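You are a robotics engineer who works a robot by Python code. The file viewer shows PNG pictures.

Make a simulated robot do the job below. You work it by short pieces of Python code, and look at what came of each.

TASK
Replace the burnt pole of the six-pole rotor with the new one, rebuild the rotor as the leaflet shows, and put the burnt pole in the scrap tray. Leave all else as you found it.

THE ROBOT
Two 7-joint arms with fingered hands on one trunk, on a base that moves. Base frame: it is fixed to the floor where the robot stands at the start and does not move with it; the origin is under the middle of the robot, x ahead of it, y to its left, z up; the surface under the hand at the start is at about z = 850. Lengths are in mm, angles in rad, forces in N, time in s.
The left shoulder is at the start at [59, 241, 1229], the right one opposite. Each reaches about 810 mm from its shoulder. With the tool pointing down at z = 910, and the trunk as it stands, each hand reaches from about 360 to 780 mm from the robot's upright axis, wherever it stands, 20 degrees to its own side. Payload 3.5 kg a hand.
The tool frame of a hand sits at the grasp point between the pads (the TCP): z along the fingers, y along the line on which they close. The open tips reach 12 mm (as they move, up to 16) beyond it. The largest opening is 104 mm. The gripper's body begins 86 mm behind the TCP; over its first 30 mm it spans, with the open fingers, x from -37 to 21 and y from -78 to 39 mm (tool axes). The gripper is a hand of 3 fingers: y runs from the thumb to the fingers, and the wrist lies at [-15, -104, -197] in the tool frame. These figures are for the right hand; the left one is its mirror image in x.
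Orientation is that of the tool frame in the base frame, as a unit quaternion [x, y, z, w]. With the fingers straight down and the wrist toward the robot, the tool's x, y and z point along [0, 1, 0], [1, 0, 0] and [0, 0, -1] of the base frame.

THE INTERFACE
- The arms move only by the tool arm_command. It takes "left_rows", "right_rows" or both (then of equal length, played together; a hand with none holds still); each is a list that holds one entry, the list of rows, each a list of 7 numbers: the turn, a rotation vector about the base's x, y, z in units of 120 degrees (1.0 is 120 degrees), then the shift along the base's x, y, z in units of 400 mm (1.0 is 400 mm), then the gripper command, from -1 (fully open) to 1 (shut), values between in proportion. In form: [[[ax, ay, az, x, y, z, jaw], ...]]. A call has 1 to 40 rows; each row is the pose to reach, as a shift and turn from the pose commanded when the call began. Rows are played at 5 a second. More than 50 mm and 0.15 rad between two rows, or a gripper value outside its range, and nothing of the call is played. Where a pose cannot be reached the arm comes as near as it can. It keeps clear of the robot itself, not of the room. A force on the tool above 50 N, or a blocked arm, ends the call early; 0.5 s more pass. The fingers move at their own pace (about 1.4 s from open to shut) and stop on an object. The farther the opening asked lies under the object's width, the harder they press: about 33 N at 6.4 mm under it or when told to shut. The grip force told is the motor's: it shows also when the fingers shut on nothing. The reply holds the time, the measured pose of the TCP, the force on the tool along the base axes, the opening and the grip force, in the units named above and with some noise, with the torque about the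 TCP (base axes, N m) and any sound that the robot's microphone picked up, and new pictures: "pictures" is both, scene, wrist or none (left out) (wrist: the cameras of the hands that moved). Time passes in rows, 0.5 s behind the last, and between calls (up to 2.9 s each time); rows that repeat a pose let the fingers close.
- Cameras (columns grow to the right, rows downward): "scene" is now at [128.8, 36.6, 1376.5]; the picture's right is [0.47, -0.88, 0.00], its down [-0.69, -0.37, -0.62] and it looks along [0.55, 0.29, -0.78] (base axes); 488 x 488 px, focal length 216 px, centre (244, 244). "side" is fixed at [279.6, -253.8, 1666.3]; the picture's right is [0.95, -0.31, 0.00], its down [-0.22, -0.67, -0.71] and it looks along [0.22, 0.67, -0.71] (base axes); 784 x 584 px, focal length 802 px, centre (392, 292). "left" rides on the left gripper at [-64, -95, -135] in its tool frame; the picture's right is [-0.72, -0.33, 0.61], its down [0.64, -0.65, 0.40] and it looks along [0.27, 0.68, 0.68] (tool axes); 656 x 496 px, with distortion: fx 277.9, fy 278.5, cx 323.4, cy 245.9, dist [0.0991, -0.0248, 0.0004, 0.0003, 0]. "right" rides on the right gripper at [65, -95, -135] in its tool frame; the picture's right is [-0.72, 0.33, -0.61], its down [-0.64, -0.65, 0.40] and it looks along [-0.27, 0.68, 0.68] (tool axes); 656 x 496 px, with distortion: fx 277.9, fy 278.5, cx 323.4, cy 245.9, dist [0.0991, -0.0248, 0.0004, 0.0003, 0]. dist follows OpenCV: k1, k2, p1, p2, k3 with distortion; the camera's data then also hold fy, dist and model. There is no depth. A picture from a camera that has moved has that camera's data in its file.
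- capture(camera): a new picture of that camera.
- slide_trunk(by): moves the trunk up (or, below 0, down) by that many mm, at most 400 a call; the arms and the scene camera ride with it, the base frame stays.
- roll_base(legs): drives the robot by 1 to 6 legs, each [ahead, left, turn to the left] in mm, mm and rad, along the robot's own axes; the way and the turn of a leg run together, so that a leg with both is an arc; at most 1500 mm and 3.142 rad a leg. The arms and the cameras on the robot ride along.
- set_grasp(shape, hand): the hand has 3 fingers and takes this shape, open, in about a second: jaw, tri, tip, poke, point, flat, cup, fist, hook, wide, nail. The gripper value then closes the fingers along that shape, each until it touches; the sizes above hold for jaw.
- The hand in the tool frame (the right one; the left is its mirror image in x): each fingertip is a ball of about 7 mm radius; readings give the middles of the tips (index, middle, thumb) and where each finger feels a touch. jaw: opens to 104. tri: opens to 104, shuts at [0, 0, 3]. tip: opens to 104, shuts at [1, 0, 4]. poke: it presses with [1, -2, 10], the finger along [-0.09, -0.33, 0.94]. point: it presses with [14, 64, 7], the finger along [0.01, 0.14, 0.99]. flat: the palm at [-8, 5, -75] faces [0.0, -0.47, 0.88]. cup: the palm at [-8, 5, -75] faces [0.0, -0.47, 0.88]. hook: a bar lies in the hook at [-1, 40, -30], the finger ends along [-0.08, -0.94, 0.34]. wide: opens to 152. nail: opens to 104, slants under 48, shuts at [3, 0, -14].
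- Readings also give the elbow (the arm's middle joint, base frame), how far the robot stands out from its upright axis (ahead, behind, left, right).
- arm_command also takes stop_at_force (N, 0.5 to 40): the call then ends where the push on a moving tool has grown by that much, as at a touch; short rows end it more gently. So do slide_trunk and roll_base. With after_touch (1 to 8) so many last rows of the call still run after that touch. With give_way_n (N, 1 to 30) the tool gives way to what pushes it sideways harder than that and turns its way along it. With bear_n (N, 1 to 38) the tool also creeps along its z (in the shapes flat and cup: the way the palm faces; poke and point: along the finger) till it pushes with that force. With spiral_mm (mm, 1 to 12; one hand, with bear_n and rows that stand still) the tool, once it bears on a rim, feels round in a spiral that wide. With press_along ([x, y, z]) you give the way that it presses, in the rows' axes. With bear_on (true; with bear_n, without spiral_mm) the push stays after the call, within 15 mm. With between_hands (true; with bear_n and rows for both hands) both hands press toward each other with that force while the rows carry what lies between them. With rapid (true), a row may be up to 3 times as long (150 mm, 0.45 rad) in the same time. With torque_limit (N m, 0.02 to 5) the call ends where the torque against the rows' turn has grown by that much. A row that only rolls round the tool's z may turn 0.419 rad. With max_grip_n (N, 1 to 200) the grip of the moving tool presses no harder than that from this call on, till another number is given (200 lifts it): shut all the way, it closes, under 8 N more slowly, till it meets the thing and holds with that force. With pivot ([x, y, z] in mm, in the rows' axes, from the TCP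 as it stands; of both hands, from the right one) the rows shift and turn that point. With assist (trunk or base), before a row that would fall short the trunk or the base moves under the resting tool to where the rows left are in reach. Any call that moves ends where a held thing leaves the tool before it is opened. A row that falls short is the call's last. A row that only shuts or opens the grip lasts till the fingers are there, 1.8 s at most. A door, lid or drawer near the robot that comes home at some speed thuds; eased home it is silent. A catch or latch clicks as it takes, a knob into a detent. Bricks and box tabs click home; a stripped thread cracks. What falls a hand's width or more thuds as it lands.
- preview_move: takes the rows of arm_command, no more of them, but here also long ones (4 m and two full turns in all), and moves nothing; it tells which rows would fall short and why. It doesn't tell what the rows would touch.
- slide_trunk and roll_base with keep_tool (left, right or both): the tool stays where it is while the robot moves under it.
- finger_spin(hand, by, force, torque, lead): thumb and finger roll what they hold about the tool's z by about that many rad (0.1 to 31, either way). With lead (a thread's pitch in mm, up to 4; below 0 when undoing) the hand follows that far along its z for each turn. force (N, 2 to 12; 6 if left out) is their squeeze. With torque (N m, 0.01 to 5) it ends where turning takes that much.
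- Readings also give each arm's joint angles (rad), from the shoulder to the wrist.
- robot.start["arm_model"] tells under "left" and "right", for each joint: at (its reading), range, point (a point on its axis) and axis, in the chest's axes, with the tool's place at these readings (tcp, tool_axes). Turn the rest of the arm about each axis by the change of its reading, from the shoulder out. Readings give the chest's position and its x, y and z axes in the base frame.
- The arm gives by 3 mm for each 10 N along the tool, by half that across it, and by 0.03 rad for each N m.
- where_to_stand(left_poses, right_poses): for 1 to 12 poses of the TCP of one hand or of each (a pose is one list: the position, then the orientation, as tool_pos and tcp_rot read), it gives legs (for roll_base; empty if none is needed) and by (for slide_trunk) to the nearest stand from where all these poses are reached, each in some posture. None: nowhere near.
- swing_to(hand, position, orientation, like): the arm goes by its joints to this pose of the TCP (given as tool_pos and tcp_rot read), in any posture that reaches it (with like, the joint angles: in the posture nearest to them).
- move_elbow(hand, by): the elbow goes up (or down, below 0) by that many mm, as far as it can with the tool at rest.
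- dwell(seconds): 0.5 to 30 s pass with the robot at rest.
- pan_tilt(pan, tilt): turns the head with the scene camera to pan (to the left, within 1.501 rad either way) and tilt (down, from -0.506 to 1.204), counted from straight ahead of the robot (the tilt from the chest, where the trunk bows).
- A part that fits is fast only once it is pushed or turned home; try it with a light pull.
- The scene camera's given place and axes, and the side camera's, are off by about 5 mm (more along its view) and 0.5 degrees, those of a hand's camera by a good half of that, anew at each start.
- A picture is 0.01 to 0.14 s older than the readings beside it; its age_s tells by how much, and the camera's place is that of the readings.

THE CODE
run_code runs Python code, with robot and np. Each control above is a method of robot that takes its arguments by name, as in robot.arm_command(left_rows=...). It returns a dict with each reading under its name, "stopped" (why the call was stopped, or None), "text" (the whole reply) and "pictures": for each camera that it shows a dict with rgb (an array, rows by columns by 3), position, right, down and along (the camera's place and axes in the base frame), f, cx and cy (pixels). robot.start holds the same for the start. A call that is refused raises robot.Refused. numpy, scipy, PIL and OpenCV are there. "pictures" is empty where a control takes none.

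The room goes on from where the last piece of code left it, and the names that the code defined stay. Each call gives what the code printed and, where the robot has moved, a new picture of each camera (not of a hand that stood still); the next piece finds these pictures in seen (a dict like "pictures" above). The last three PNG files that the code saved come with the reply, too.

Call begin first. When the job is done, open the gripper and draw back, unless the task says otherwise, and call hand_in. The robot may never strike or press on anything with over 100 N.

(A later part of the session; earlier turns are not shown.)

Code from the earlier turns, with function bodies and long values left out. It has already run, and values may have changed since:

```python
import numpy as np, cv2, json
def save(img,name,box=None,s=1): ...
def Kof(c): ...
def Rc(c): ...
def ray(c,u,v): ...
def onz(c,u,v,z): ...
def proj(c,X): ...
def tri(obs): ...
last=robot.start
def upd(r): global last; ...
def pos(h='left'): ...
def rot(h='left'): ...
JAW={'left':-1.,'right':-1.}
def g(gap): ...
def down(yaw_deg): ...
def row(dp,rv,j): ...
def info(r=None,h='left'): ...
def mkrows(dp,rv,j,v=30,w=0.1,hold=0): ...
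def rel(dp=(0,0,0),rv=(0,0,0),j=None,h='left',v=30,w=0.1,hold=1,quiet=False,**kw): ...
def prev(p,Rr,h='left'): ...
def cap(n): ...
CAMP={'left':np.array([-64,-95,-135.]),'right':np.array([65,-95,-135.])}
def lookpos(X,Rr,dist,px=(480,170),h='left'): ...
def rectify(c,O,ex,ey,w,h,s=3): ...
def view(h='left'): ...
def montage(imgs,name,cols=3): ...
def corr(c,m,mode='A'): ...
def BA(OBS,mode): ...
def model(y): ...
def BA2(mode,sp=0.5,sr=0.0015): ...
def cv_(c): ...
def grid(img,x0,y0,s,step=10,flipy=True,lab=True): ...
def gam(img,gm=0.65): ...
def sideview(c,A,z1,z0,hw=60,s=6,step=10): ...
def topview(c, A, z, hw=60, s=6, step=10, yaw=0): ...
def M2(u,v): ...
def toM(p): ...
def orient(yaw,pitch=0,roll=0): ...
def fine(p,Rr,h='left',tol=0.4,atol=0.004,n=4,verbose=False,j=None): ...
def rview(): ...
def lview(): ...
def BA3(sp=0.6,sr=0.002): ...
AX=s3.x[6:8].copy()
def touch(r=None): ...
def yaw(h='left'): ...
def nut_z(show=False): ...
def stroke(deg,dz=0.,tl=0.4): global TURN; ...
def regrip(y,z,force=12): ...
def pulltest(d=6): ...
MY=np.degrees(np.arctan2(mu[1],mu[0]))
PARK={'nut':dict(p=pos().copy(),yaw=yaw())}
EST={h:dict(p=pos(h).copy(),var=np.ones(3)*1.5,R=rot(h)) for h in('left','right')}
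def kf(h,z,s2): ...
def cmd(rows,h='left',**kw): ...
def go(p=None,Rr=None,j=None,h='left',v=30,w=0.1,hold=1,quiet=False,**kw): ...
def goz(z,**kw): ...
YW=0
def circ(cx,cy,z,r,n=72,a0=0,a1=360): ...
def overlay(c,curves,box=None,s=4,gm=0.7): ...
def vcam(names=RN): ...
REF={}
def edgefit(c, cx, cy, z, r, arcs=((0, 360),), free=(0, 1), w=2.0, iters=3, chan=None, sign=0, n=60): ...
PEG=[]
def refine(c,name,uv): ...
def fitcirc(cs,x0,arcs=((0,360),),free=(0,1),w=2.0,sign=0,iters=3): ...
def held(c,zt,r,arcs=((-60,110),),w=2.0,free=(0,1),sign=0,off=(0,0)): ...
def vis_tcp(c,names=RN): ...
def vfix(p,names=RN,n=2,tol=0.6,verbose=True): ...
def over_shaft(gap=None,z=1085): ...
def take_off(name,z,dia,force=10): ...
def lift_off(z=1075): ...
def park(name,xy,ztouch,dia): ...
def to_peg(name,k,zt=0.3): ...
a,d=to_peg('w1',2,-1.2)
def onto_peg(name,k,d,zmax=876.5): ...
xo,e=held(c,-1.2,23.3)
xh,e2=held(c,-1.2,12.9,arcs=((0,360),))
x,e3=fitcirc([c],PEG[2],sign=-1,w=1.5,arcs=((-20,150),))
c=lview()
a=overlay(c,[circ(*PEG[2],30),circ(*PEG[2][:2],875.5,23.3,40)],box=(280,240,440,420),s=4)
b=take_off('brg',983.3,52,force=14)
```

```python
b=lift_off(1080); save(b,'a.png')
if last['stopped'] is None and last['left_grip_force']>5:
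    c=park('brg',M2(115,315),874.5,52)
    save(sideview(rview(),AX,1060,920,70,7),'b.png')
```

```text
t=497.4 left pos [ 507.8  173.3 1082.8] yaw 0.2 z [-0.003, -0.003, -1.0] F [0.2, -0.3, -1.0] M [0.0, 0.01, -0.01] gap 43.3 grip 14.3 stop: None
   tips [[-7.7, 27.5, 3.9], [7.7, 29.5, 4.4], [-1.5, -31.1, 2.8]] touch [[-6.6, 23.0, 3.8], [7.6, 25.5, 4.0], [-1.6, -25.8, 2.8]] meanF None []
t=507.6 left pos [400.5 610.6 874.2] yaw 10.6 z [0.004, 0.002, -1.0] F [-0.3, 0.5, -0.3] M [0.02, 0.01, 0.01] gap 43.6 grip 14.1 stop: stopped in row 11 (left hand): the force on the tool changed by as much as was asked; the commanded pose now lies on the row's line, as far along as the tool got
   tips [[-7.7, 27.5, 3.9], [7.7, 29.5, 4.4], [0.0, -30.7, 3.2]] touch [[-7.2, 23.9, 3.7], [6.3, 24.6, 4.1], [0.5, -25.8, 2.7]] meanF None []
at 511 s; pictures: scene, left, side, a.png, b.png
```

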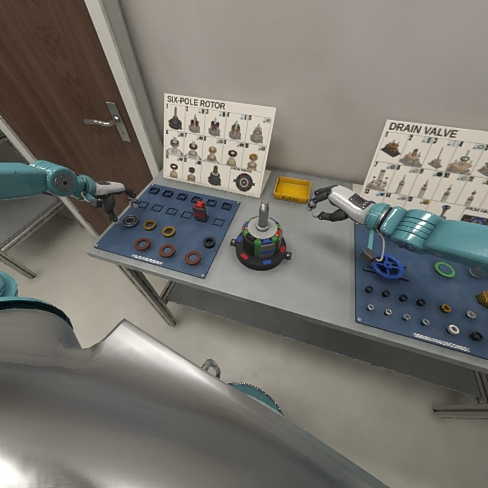

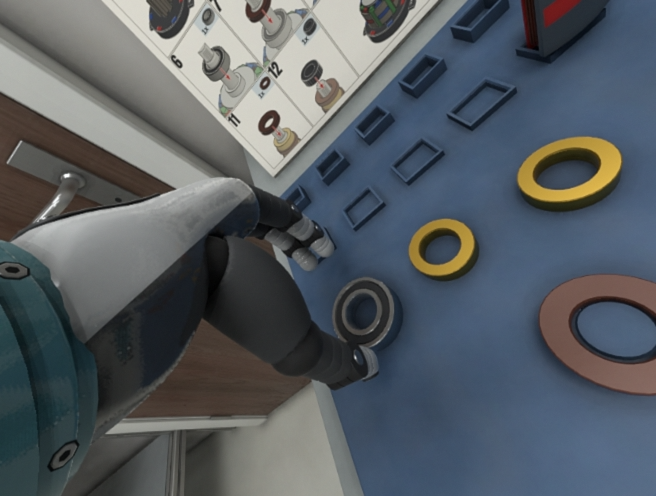

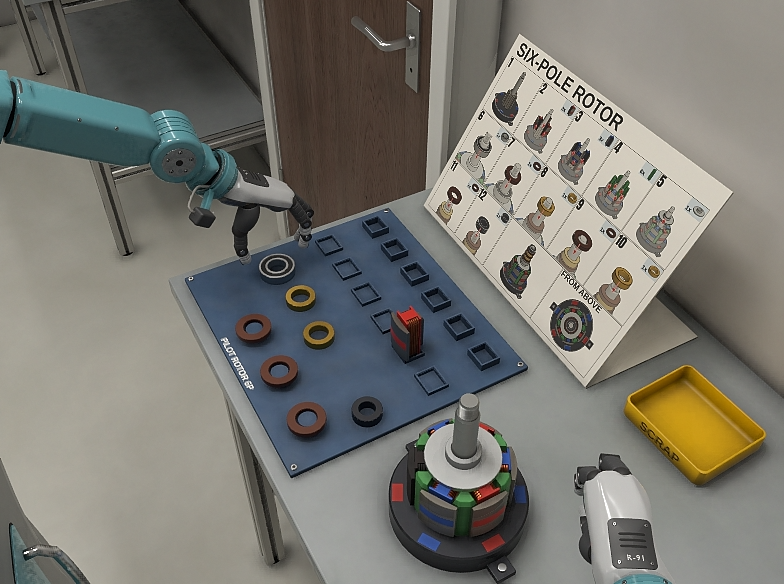

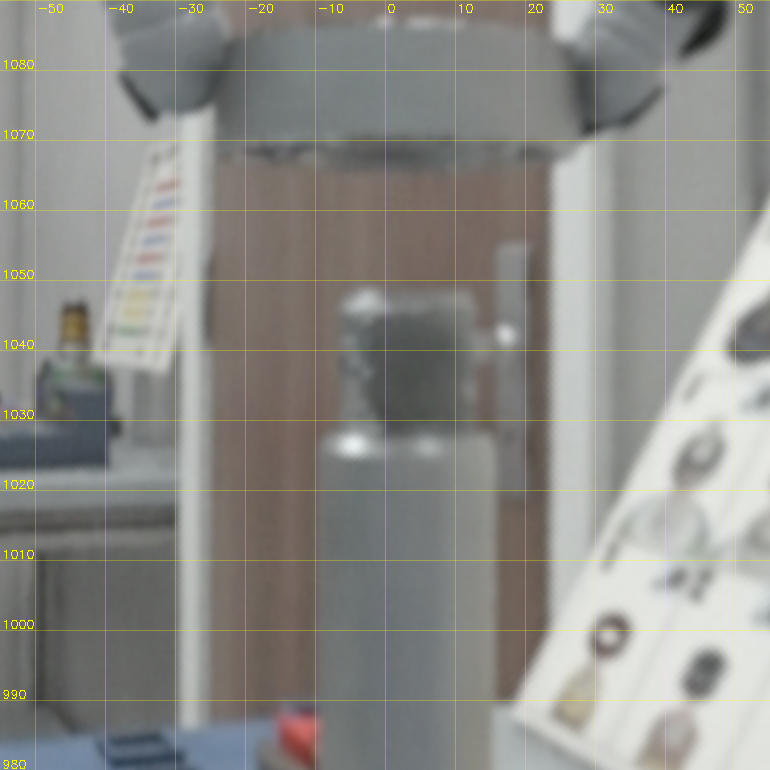

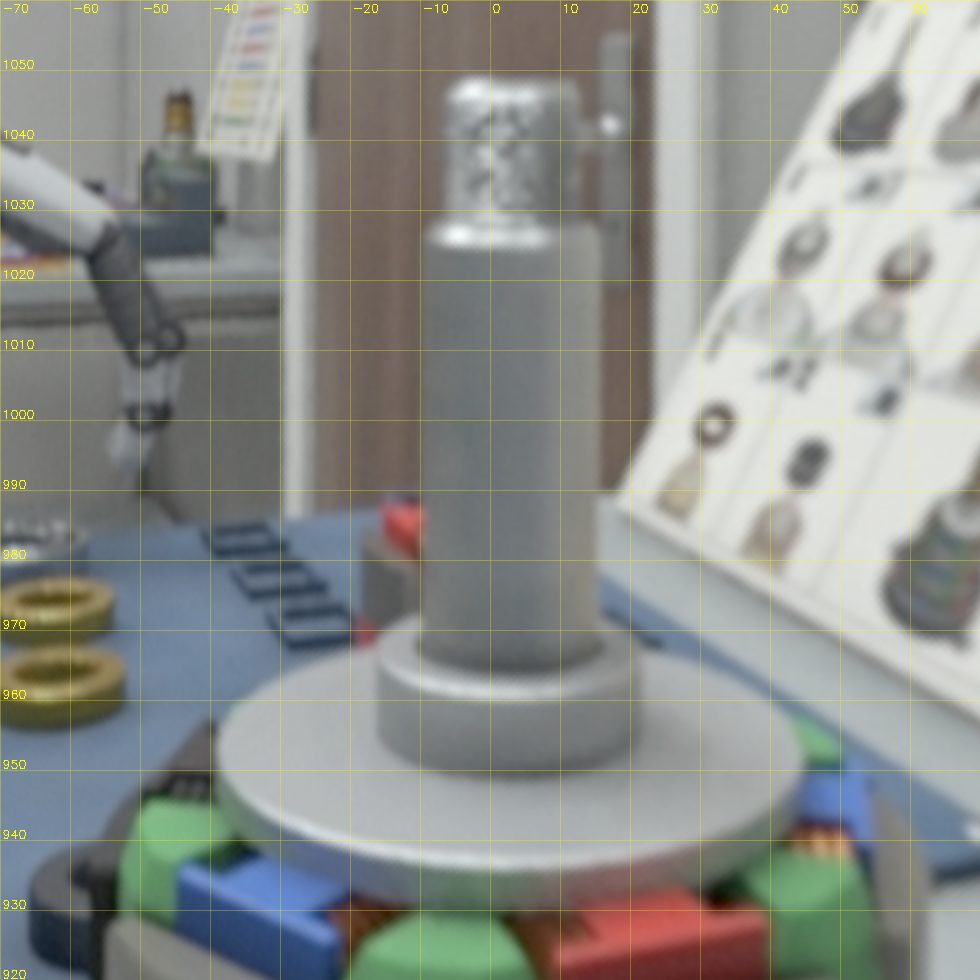

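```python
goz(990,quiet=True); go(np.r_[M2(100,40),1085],down(MY),quiet=True)
over_shaft(50)
go(np.r_[AX,1060],down(YW),v=15,quiet=True); vfix(np.r_[AX,1060],n=0)
c=vcam()
xh,e=fitcirc([c],[*AX,968,18.3],arcs=((-150,-30),(30,100)),free=(2,3),w=1.5); print('hub',xh,e)
xp,e=fitcirc([c],[*AX,956,40],arcs=((-150,60),),free=(2,3),w=1.5); print('plate',xp,e)
r=go(np.r_[AX+[2.5,0],982],down(YW),v=6,stop_at_force=4)
vfix(np.r_[AX+[2.5,0],982])
r=rel((0,0,-14),v=0.8,hold=2,stop_at_force=2); touch()
print(vcam()['tp'])
save(sideview(rview(),AX,1080,930,70,7),'a.png')
```

```text
vis [ 507.52  176.03 1060.17] [-0.06  0.01  0.05] 0.1 est [ 507.52  176.03 1060.17]
hub [508.19 175.31 967.27  17.93] 0.18634539247235313
plate [508.19 175.31 956.75  40.35] 0.20275000521264308
t=520.6 left pos [512.2 174.  981. ] yaw 0.2 z [-0.004, -0.001, -1.0] F [0.5, 0.2, -0.3] M [0.04, 0.02, -0.02] gap 49.3 grip 0.2 stop: None
   vis [510.89 175.89 982.42] [-0.26  0.03 -0.09] 0.31 est [510.55 175.01 982.5 ]
t=525.7 left pos [510.  175.9 969.2] yaw 0.2 z [-0.004, -0.001, -1.0] F [-1.0, 0.0, 0.3] M [0.03, -0.01, -0.02] gap 49.3 grip 0.1 stop: None
   tips [[-9.1, 32.4, 4.1], [9.5, 31.9, 4.1], [0.5, -32.0, 3.3]] touch None meanF [-0.45, 0.15, 0.05] []
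[510.68 176.27 969.73]
at 526 s; pictures: scene, left, side, a.png
```

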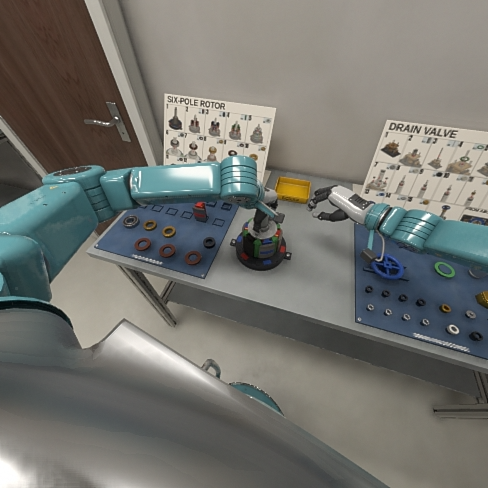

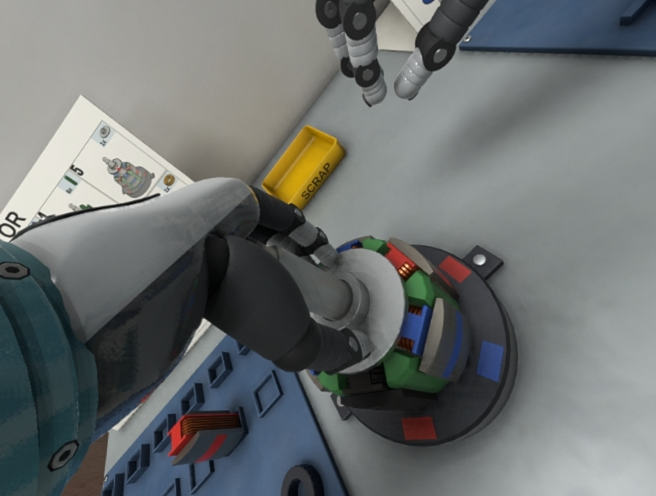

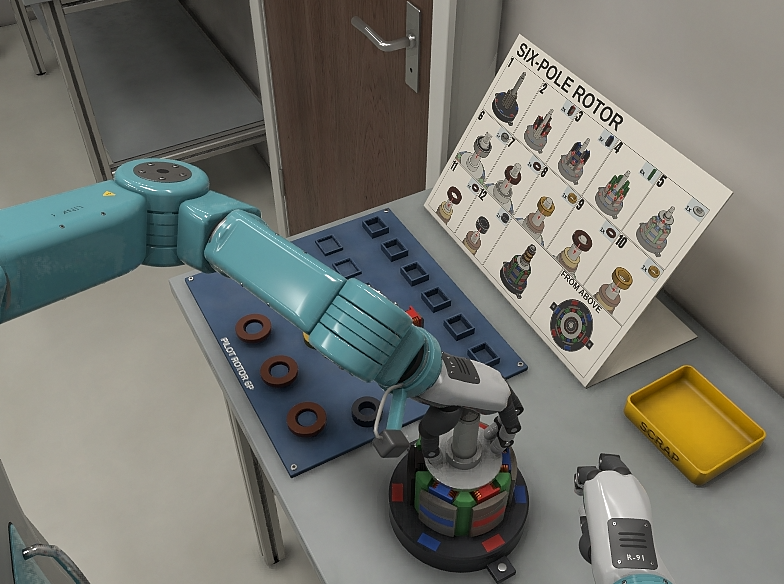

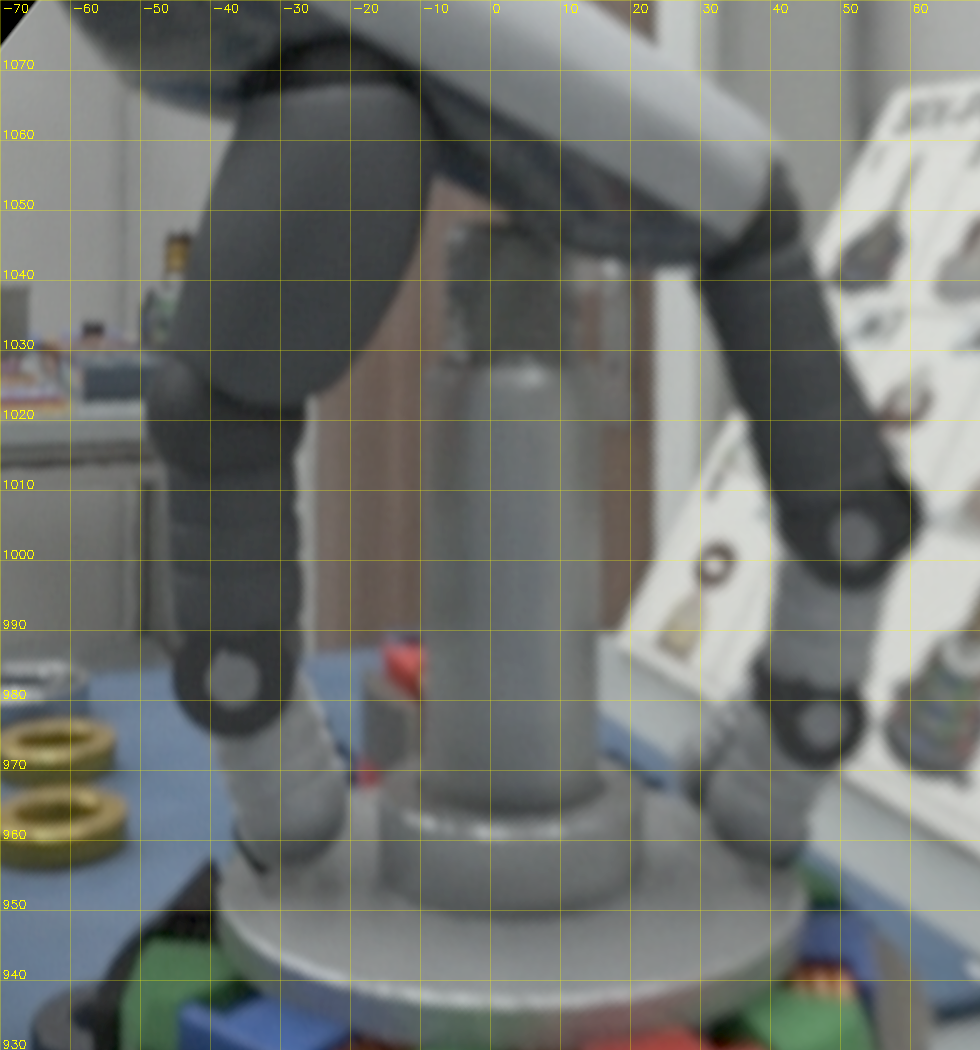

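```python
r=rel((-1.8,-0.6,0),v=0.6,hold=2,stop_at_force=2.5); print(vcam()['tp'])
r=rel((0,0,-4),v=0.5,hold=2,stop_at_force=1.5); touch(); print(vcam()['tp'])
r=rel(j=g(18),hold=5,max_grip_n=10); touch(); REF['plate']=vcam(); print(REF['plate']['tp'])
save(sideview(rview(),AX,1080,930,70,7),'a.png')
```

```text
t=527.1 left pos [508.3 173.4 972.4] yaw 0.2 z [-0.004, -0.001, -1.0] F [1.5, 0.7, -1.0] M [-0.01, 0.08, -0.01] gap 49.3 grip 0.0 stop: None
[508.38 173.9  970.97]
t=528.9 left pos [508.8 174.9 968. ] yaw 0.1 z [-0.006, -0.0, -1.0] F [0.5, -0.5, 0.9] M [0.0, 0.06, -0.02] gap 49.6 grip 0.1 stop: stopped in row 7 (left hand): the force on the tool changed by as much as was asked; the commanded pose now lies on the row's line, as far along as the tool got
   tips [[-9.1, 32.4, 4.1], [9.5, 31.9, 4.1], [0.5, -32.0, 3.3]] touch None meanF None []
[509.29 175.1  968.7 ]
t=530.9 left pos [509.  174.9 968.2] yaw 0.2 z [-0.003, -0.0, -1.0] F [0.5, 0.2, 0.9] M [-0.02, 0.0, 0.0] gap 30.4 grip 9.4 stop: None
   tips [[-9.3, 21.9, 4.1], [9.8, 22.2, 3.7], [0.4, -24.7, 2.5]] touch [[-8.3, 19.5, 6.8], [7.1, 18.7, 4.3], [-0.7, -18.7, 3.3]] meanF [1.12, -0.07, 1.19] []
[509.39 175.   969.05]
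at 531 s; pictures: scene, left, side, a.png
```

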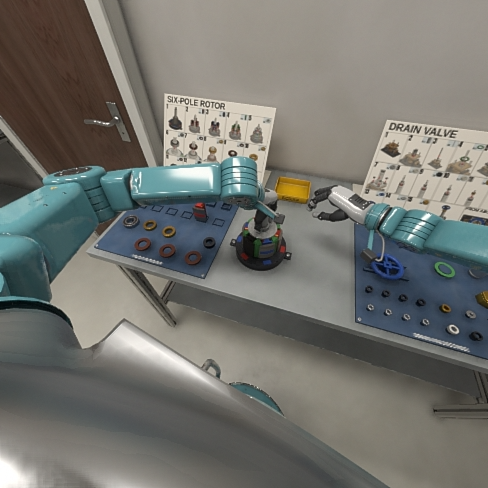

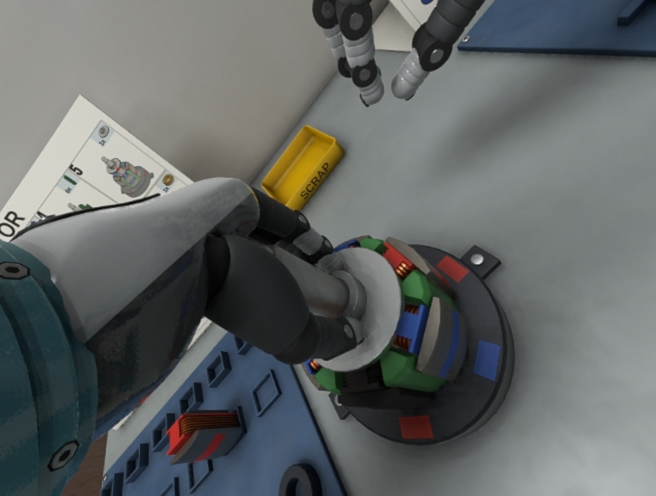

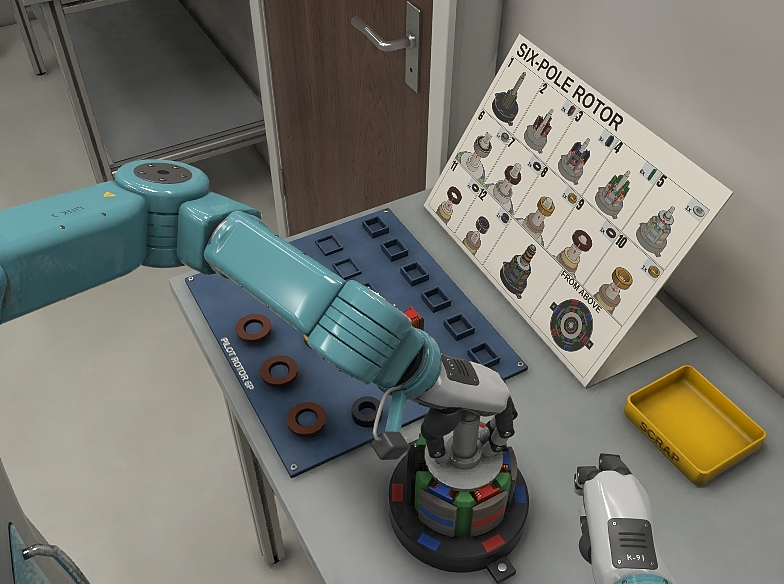

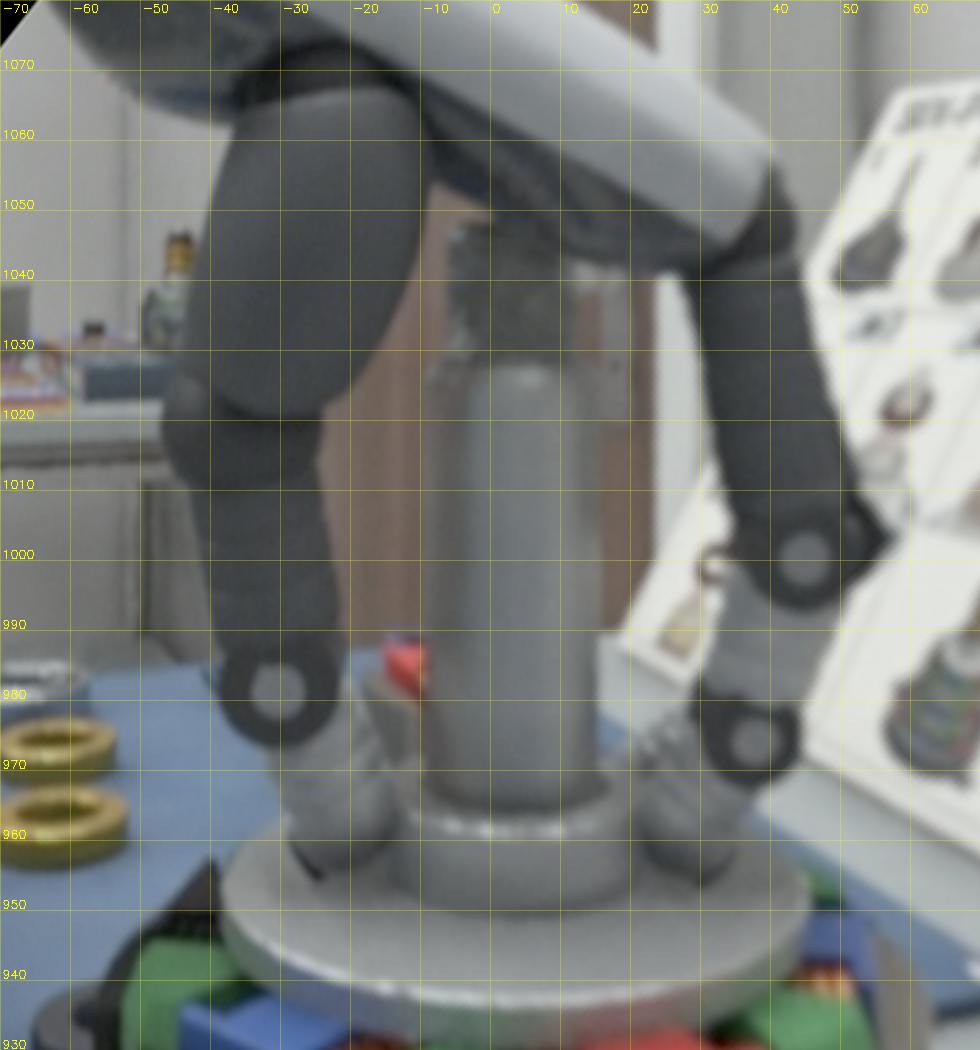

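```python
r=goz(985,v=2,stop_at_force=6); touch()
a=sideview(rview(),AX,1060,930,60,6)
if not r['stopped']:
    r=goz(1085,v=4,stop_at_force=6); touch()
montage([a,sideview(rview(),AX,1100,970,60,6)],'a.png',2)
```

```text
t=533.2 left pos [508.6 172.9 984. ] yaw 0.2 z [-0.003, -0.0, -1.0] F [0.8, 0.0, -0.7] M [0.02, -0.01, -0.01] gap 30.1 grip 9.8 stop: None
   tips [[-9.3, 21.9, 4.1], [9.8, 22.2, 3.7], [0.4, -24.7, 2.5]] touch [[-8.6, 17.4, 4.2], [7.3, 17.4, 3.6], [0.6, -18.5, 2.0]] meanF None []
t=538.9 left pos [ 511.8  175.8 1084.4] yaw 0.2 z [-0.006, -0.0, -1.0] F [-0.5, 0.4, -0.7] M [0.0, -0.02, -0.03] gap 31.0 grip 10.2 stop: None
   tips [[-7.9, 21.2, 3.5], [10.1, 22.0, 3.8], [-0.4, -24.4, 2.9]] touch [[-8.0, 16.8, 4.1], [7.3, 17.0, 2.8], [0.1, -18.9, 2.8]] meanF None []
at 539 s; pictures: scene, left, side, a.png
```

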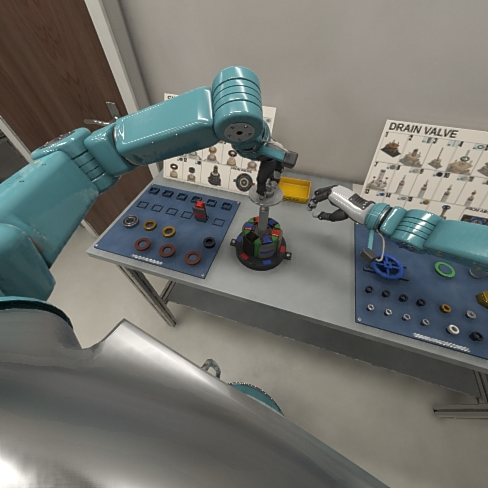

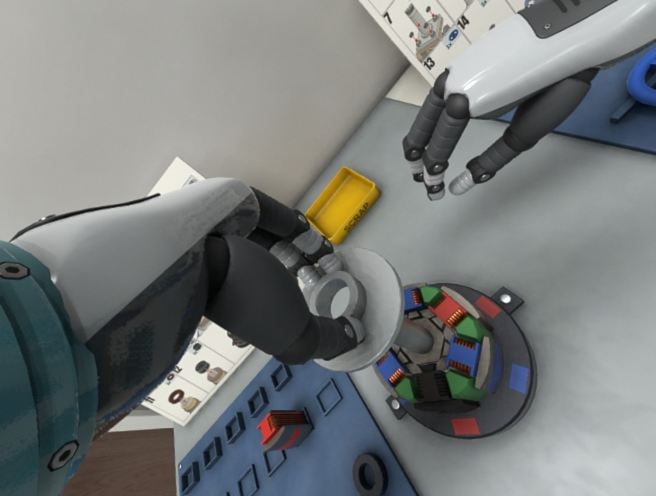

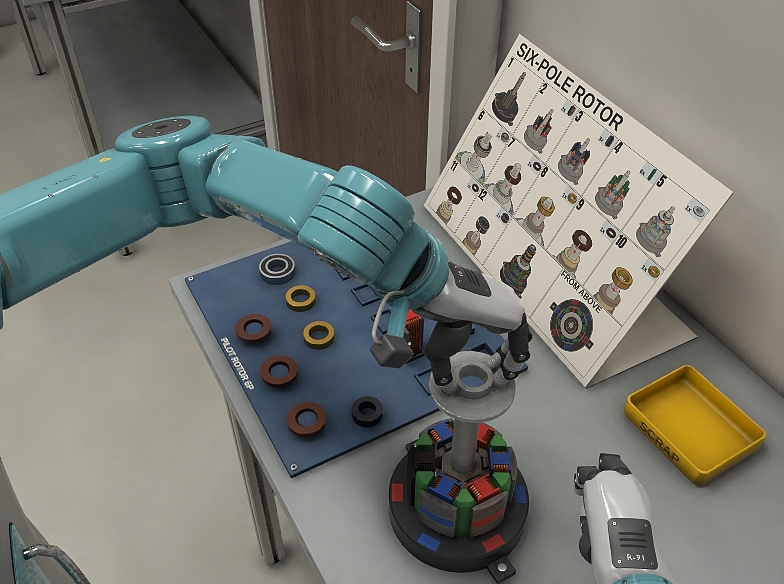

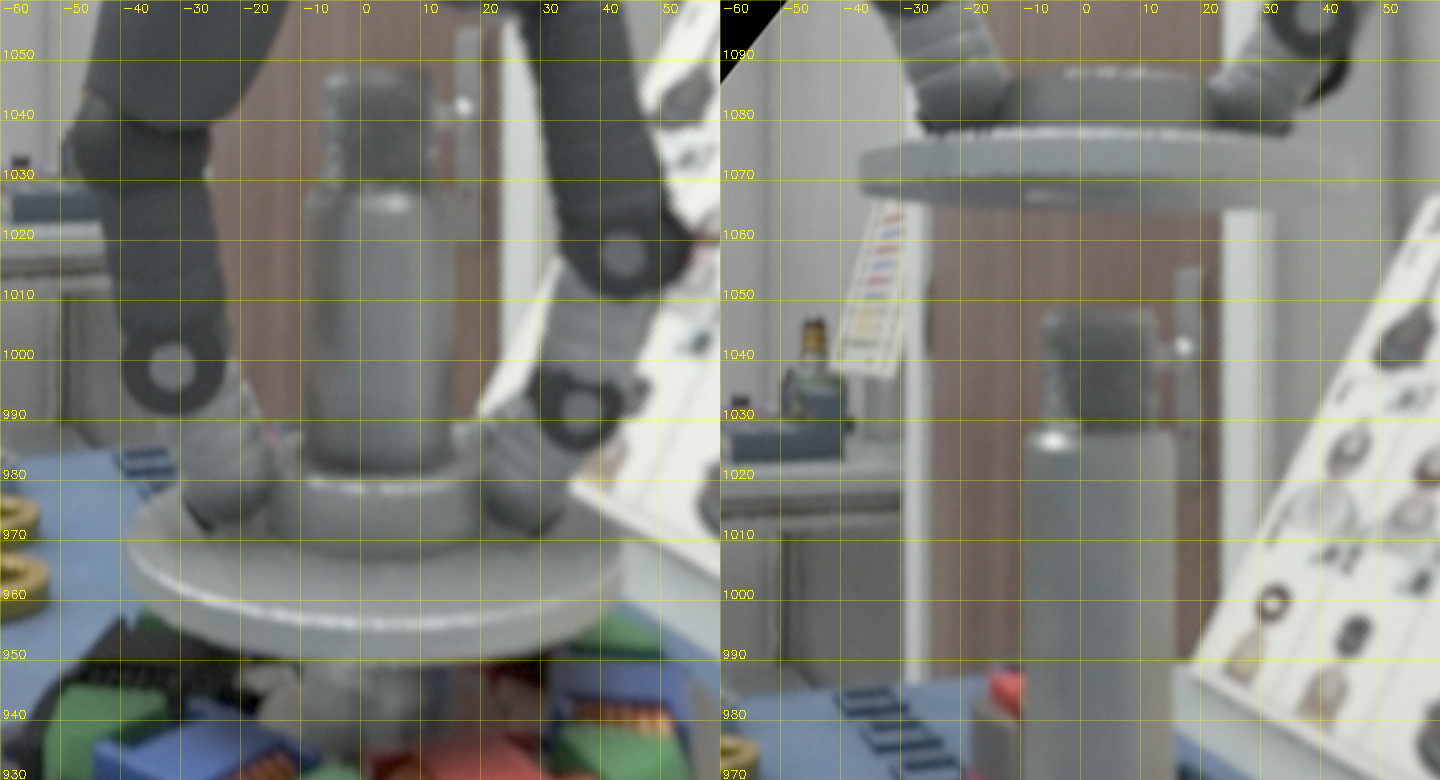

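```python
c=park('plate',M2(112,94),877,36)
goz(1000,quiet=True); go(np.r_[M2(100,40),1085],down(MY),j=g(20),quiet=True)
PA=160.65
def pol(r,a,t=0): 
    a=np.radians(a); return AX+r*np.array([np.cos(a),np.sin(a)])+t*np.array([-np.sin(a),np.cos(a)])
# camera nearly above the burnt pole
Rt=orient(0,-20)
p=lookpos(np.r_[pol(30,PA),950],Rt,215,(500,290)); print(p,p+Rt.apply(CAMP['left']),prev(p,Rt).split('\n')[0])
Rt=orient(0,0)
p=lookpos(np.r_[pol(30,PA),950],Rt,200,(540,330)); print(p,p+Rt.apply(CAMP['left']),prev(p,Rt).split('\n')[0])
```

```text
t=547.6 left pos [435.2 393.  875. ] yaw 10.2 z [0.001, 0.002, -1.0] F [-0.5, 1.1, 0.8] M [-0.05, 0.06, 0.0] gap 30.1 grip 9.8 stop: stopped in row 12 (left hand): the force on the tool changed by as much as was asked; the commanded pose now lies on the row's line, as far along as the tool got
   tips [[-7.9, 21.2, 3.5], [9.0, 21.5, 4.1], [0.6, -25.0, 3.0]] touch [[-8.4, 16.4, 4.2], [7.3, 17.3, 3.9], [-0.5, -20.3, 4.3]] meanF None []
[ 530.04  266.93 1005.01] [ 486.27  201.71 1164.27] every row is in reach
[ 539.67  266.3  1011.44] [ 444.07  201.09 1146.13] every row is in reach
at 553 s; pictures: scene, left, side
```

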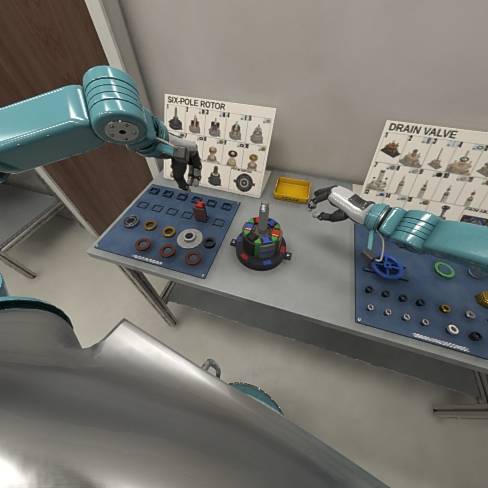

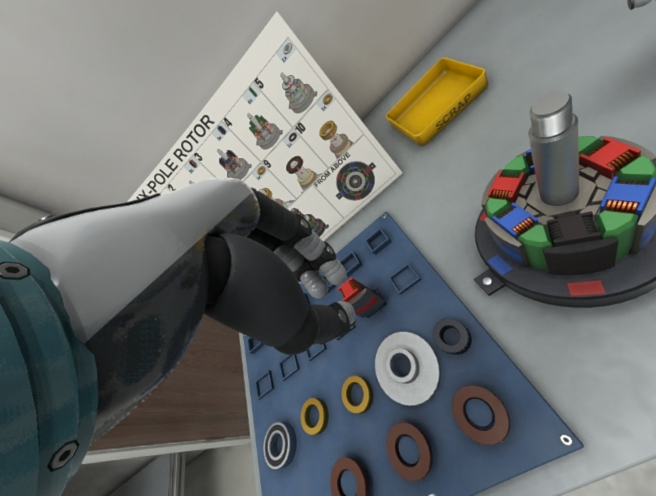

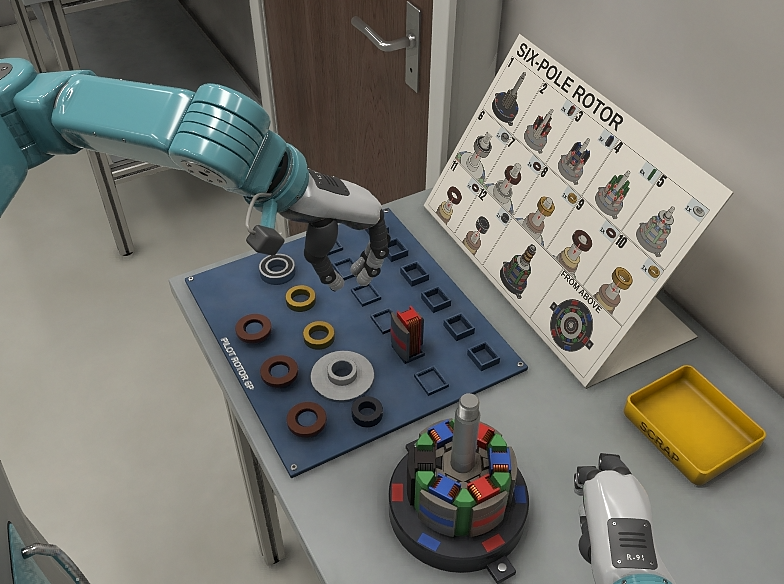

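```python
AN=('blue1','redB','lugR','redR','lugL','blueL','blue2','red2')
Rt=orient(0,-20)
go((525,275,1060),Rt)
go((525,268,975),Rt,v=15); T1=vcam(AN); print(T1['err'],T1['position'])
go((500,290,1000),down(0),v=15)
go((450,290,950),down(0),v=15); T2=vcam(AN); print(T2['err'],T2['position'])
go((440,330,1000),down(-35),v=15); T3=vcam(AN); print(T3['err'],T3['position'])
save(topview(T1,AX,950,66,9,5,PA-180),'a.png')
montage([topview(c,pol(35,PA),950,50,8,5,PA-180) for c in (T2,T3)],'b.png',2)
```

```text
t=554.7 left pos [ 522.8  274.9 1062.2] yaw 0.2 z [-0.347, 0.004, -0.938] F [-0.1, 0.3, -0.4] M [0.02, 0.03, 0.02] gap 21.3 grip 0.2 stop: None
t=556.3 left pos [522.8 267.6 972.7] yaw 0.2 z [-0.345, 0.002, -0.938] F [0.4, 0.6, -0.5] M [-0.02, -0.01, 0.02] gap 21.3 grip 0.1 stop: None
0.4926369514205746 [ 478.13  198.8  1135.42]
t=557.6 left pos [500.5 289.6 998.4] yaw 0.2 z [0.006, -0.006, -1.0] F [-0.4, 0.4, -0.3] M [0.01, -0.01, -0.02] gap 21.3 grip 0.0 stop: None
t=559.0 left pos [448.8 287.6 949.8] yaw 0.2 z [0.004, -0.007, -1.0] F [0.2, -0.6, 0.4] M [-0.02, 0.0, -0.01] gap 21.3 grip 0.1 stop: None
0.31963470228731056 [ 350.09  224.67 1087.84]
t=560.9 left pos [ 439.8  328.7 1000.8] yaw -35.1 z [0.002, 0.001, -1.0] F [-0.2, -0.6, -1.1] M [0.01, 0.02, -0.04] gap 21.3 grip 0.1 stop: None
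0.2679570231673565 [ 321.75  331.54 1137.56]
at 561 s; pictures: scene, left, side, a.png, b.png
```

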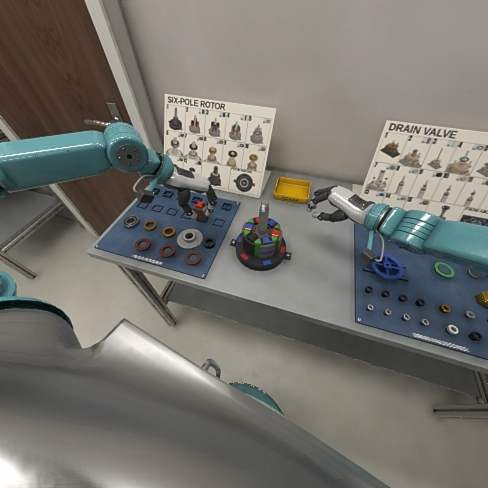

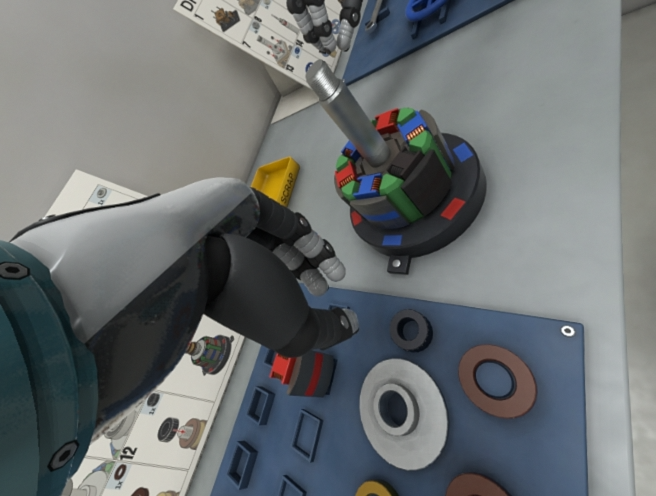

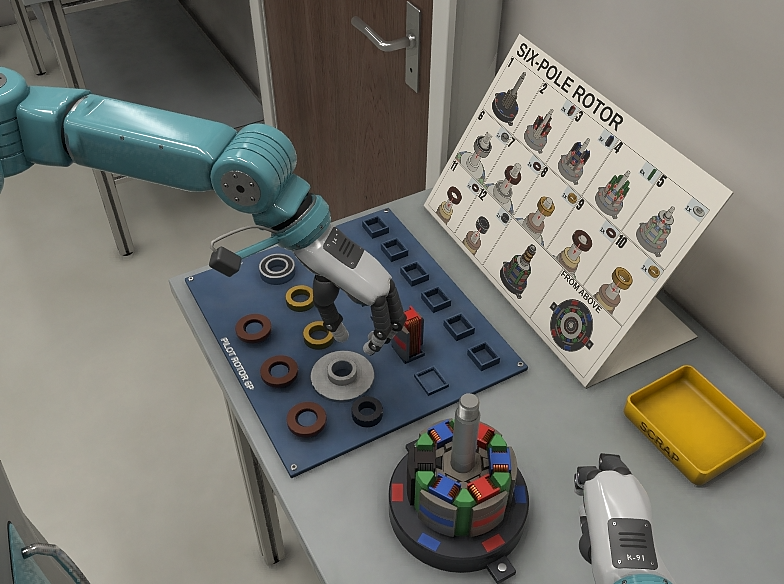

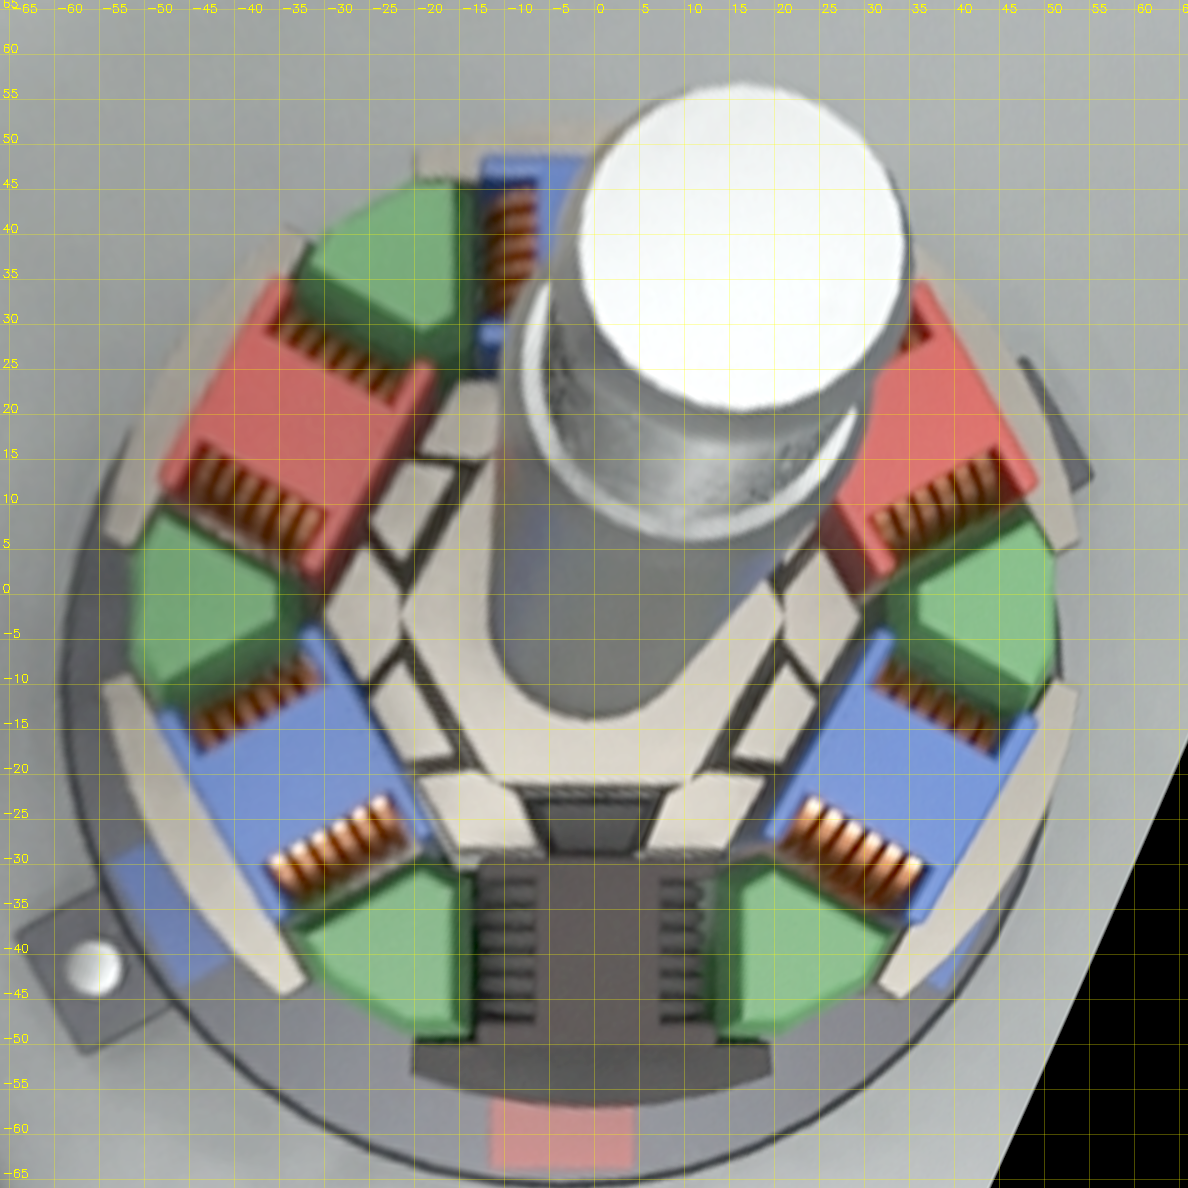

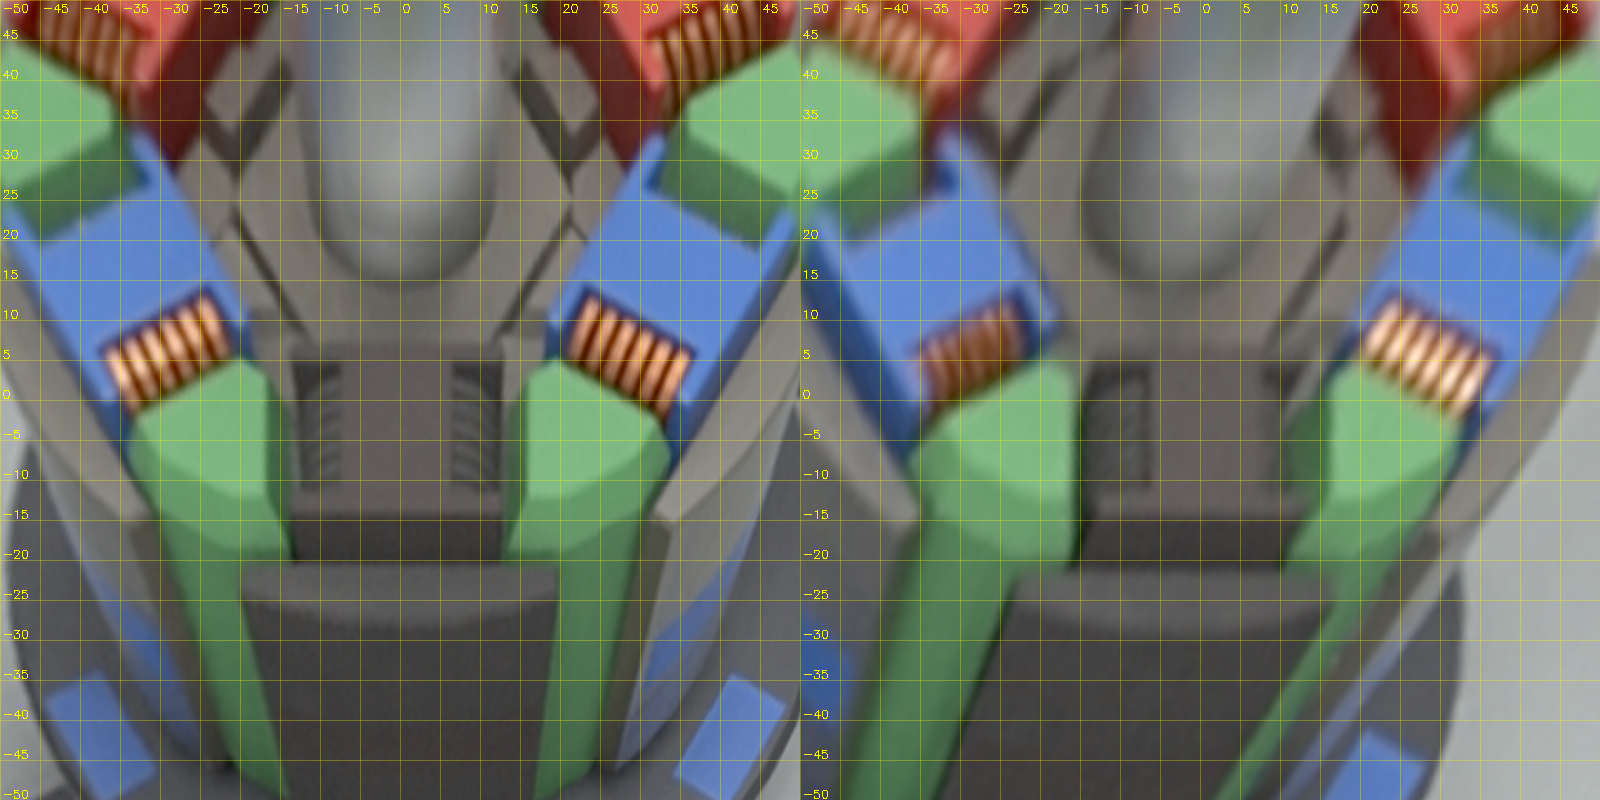

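```python
goz(1090,quiet=True)
upd(robot.set_grasp(shape='tip',hand='left')); JAW['left']=-1
PY=PA-90
print(prev(np.r_[pol(54.8,PA),1090],down(PY)).split('\n')[0])
go(np.r_[pol(54.8,PA),1090],down(PY),j=g(52),w=0.13)
print(last['left_joint angles'],last['left_elbow'],last['chest position'])
go(np.r_[pol(54.8,PA),1000],down(PY),v=15,stop_at_force=4)
PN=('blue1','redR','lugR','blue2','redB')
vfix(np.r_[pol(54.8,PA),1000],PN,n=0)
go(np.r_[pol(54.8,PA),962],down(PY),v=10,stop_at_force=4)
vfix(np.r_[pol(54.8,PA),962],PN); touch()
print(last['left_joint angles'],last['left_elbow'],last['chest position'])
save(sideview(rview(),pol(40,PA),1030,880,70,7),'a.png')
```

```text
every row is in reach
t=566.8 left pos [ 455.3  192.4 1089.6] yaw 70.9 z [-0.002, 0.002, -1.0] F [0.7, -0.2, 0.0] M [-0.01, -0.01, 0.0] gap 51.5 grip 0.1 stop: None
[1.909, 0.513, -1.73, 1.904, 1.408, -2.019, 2.536] [325.8, 366.2, 1310.1] [33.5, -0.5, 1249.5]
t=571.0 left pos [ 458.8  192.9 1000.4] yaw 70.8 z [-0.002, 0.002, -1.0] F [-0.3, -0.5, 0.9] M [0.01, 0.0, 0.01] gap 51.5 grip 0.0 stop: None
   vis [ 457.74  194.13 1001.46] [-0.01  0.01 -0.05] 0.08 est [ 457.74  194.13 1001.46]
t=573.0 left pos [455.9 192.3 959.9] yaw 70.8 z [-0.003, 0.005, -1.0] F [-0.2, -0.4, 0.0] M [-0.01, 0.0, -0.01] gap 51.5 grip 0.1 stop: None
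Traceback (most recent call last):
  File "code56", line 12, in <module>
    vfix(np.r_[pol(54.8,PA),962],PN); touch()
    ~~~~^^^^^^^^^^^^^^^^^^^^^^^^^^^^
  File "code40", line 5, in vfix
    if v[2]>0.6 or np.linalg.norm(v[0]-pos())>5: raise RuntimeError(f'vision doubtful {v} {pos()}')
                                                 ^^^^^^^^^^^^^^^^^^^^^^^^^^^^^^^^^^^^^^^^^^^^^^^^^^
RuntimeError: vision doubtful (array([455.9, 192.3, 959.9]), array([0., 0., 0.]), 9.0) [455.9 192.3 959.9]
at 573 s; pictures: scene, left, side
```

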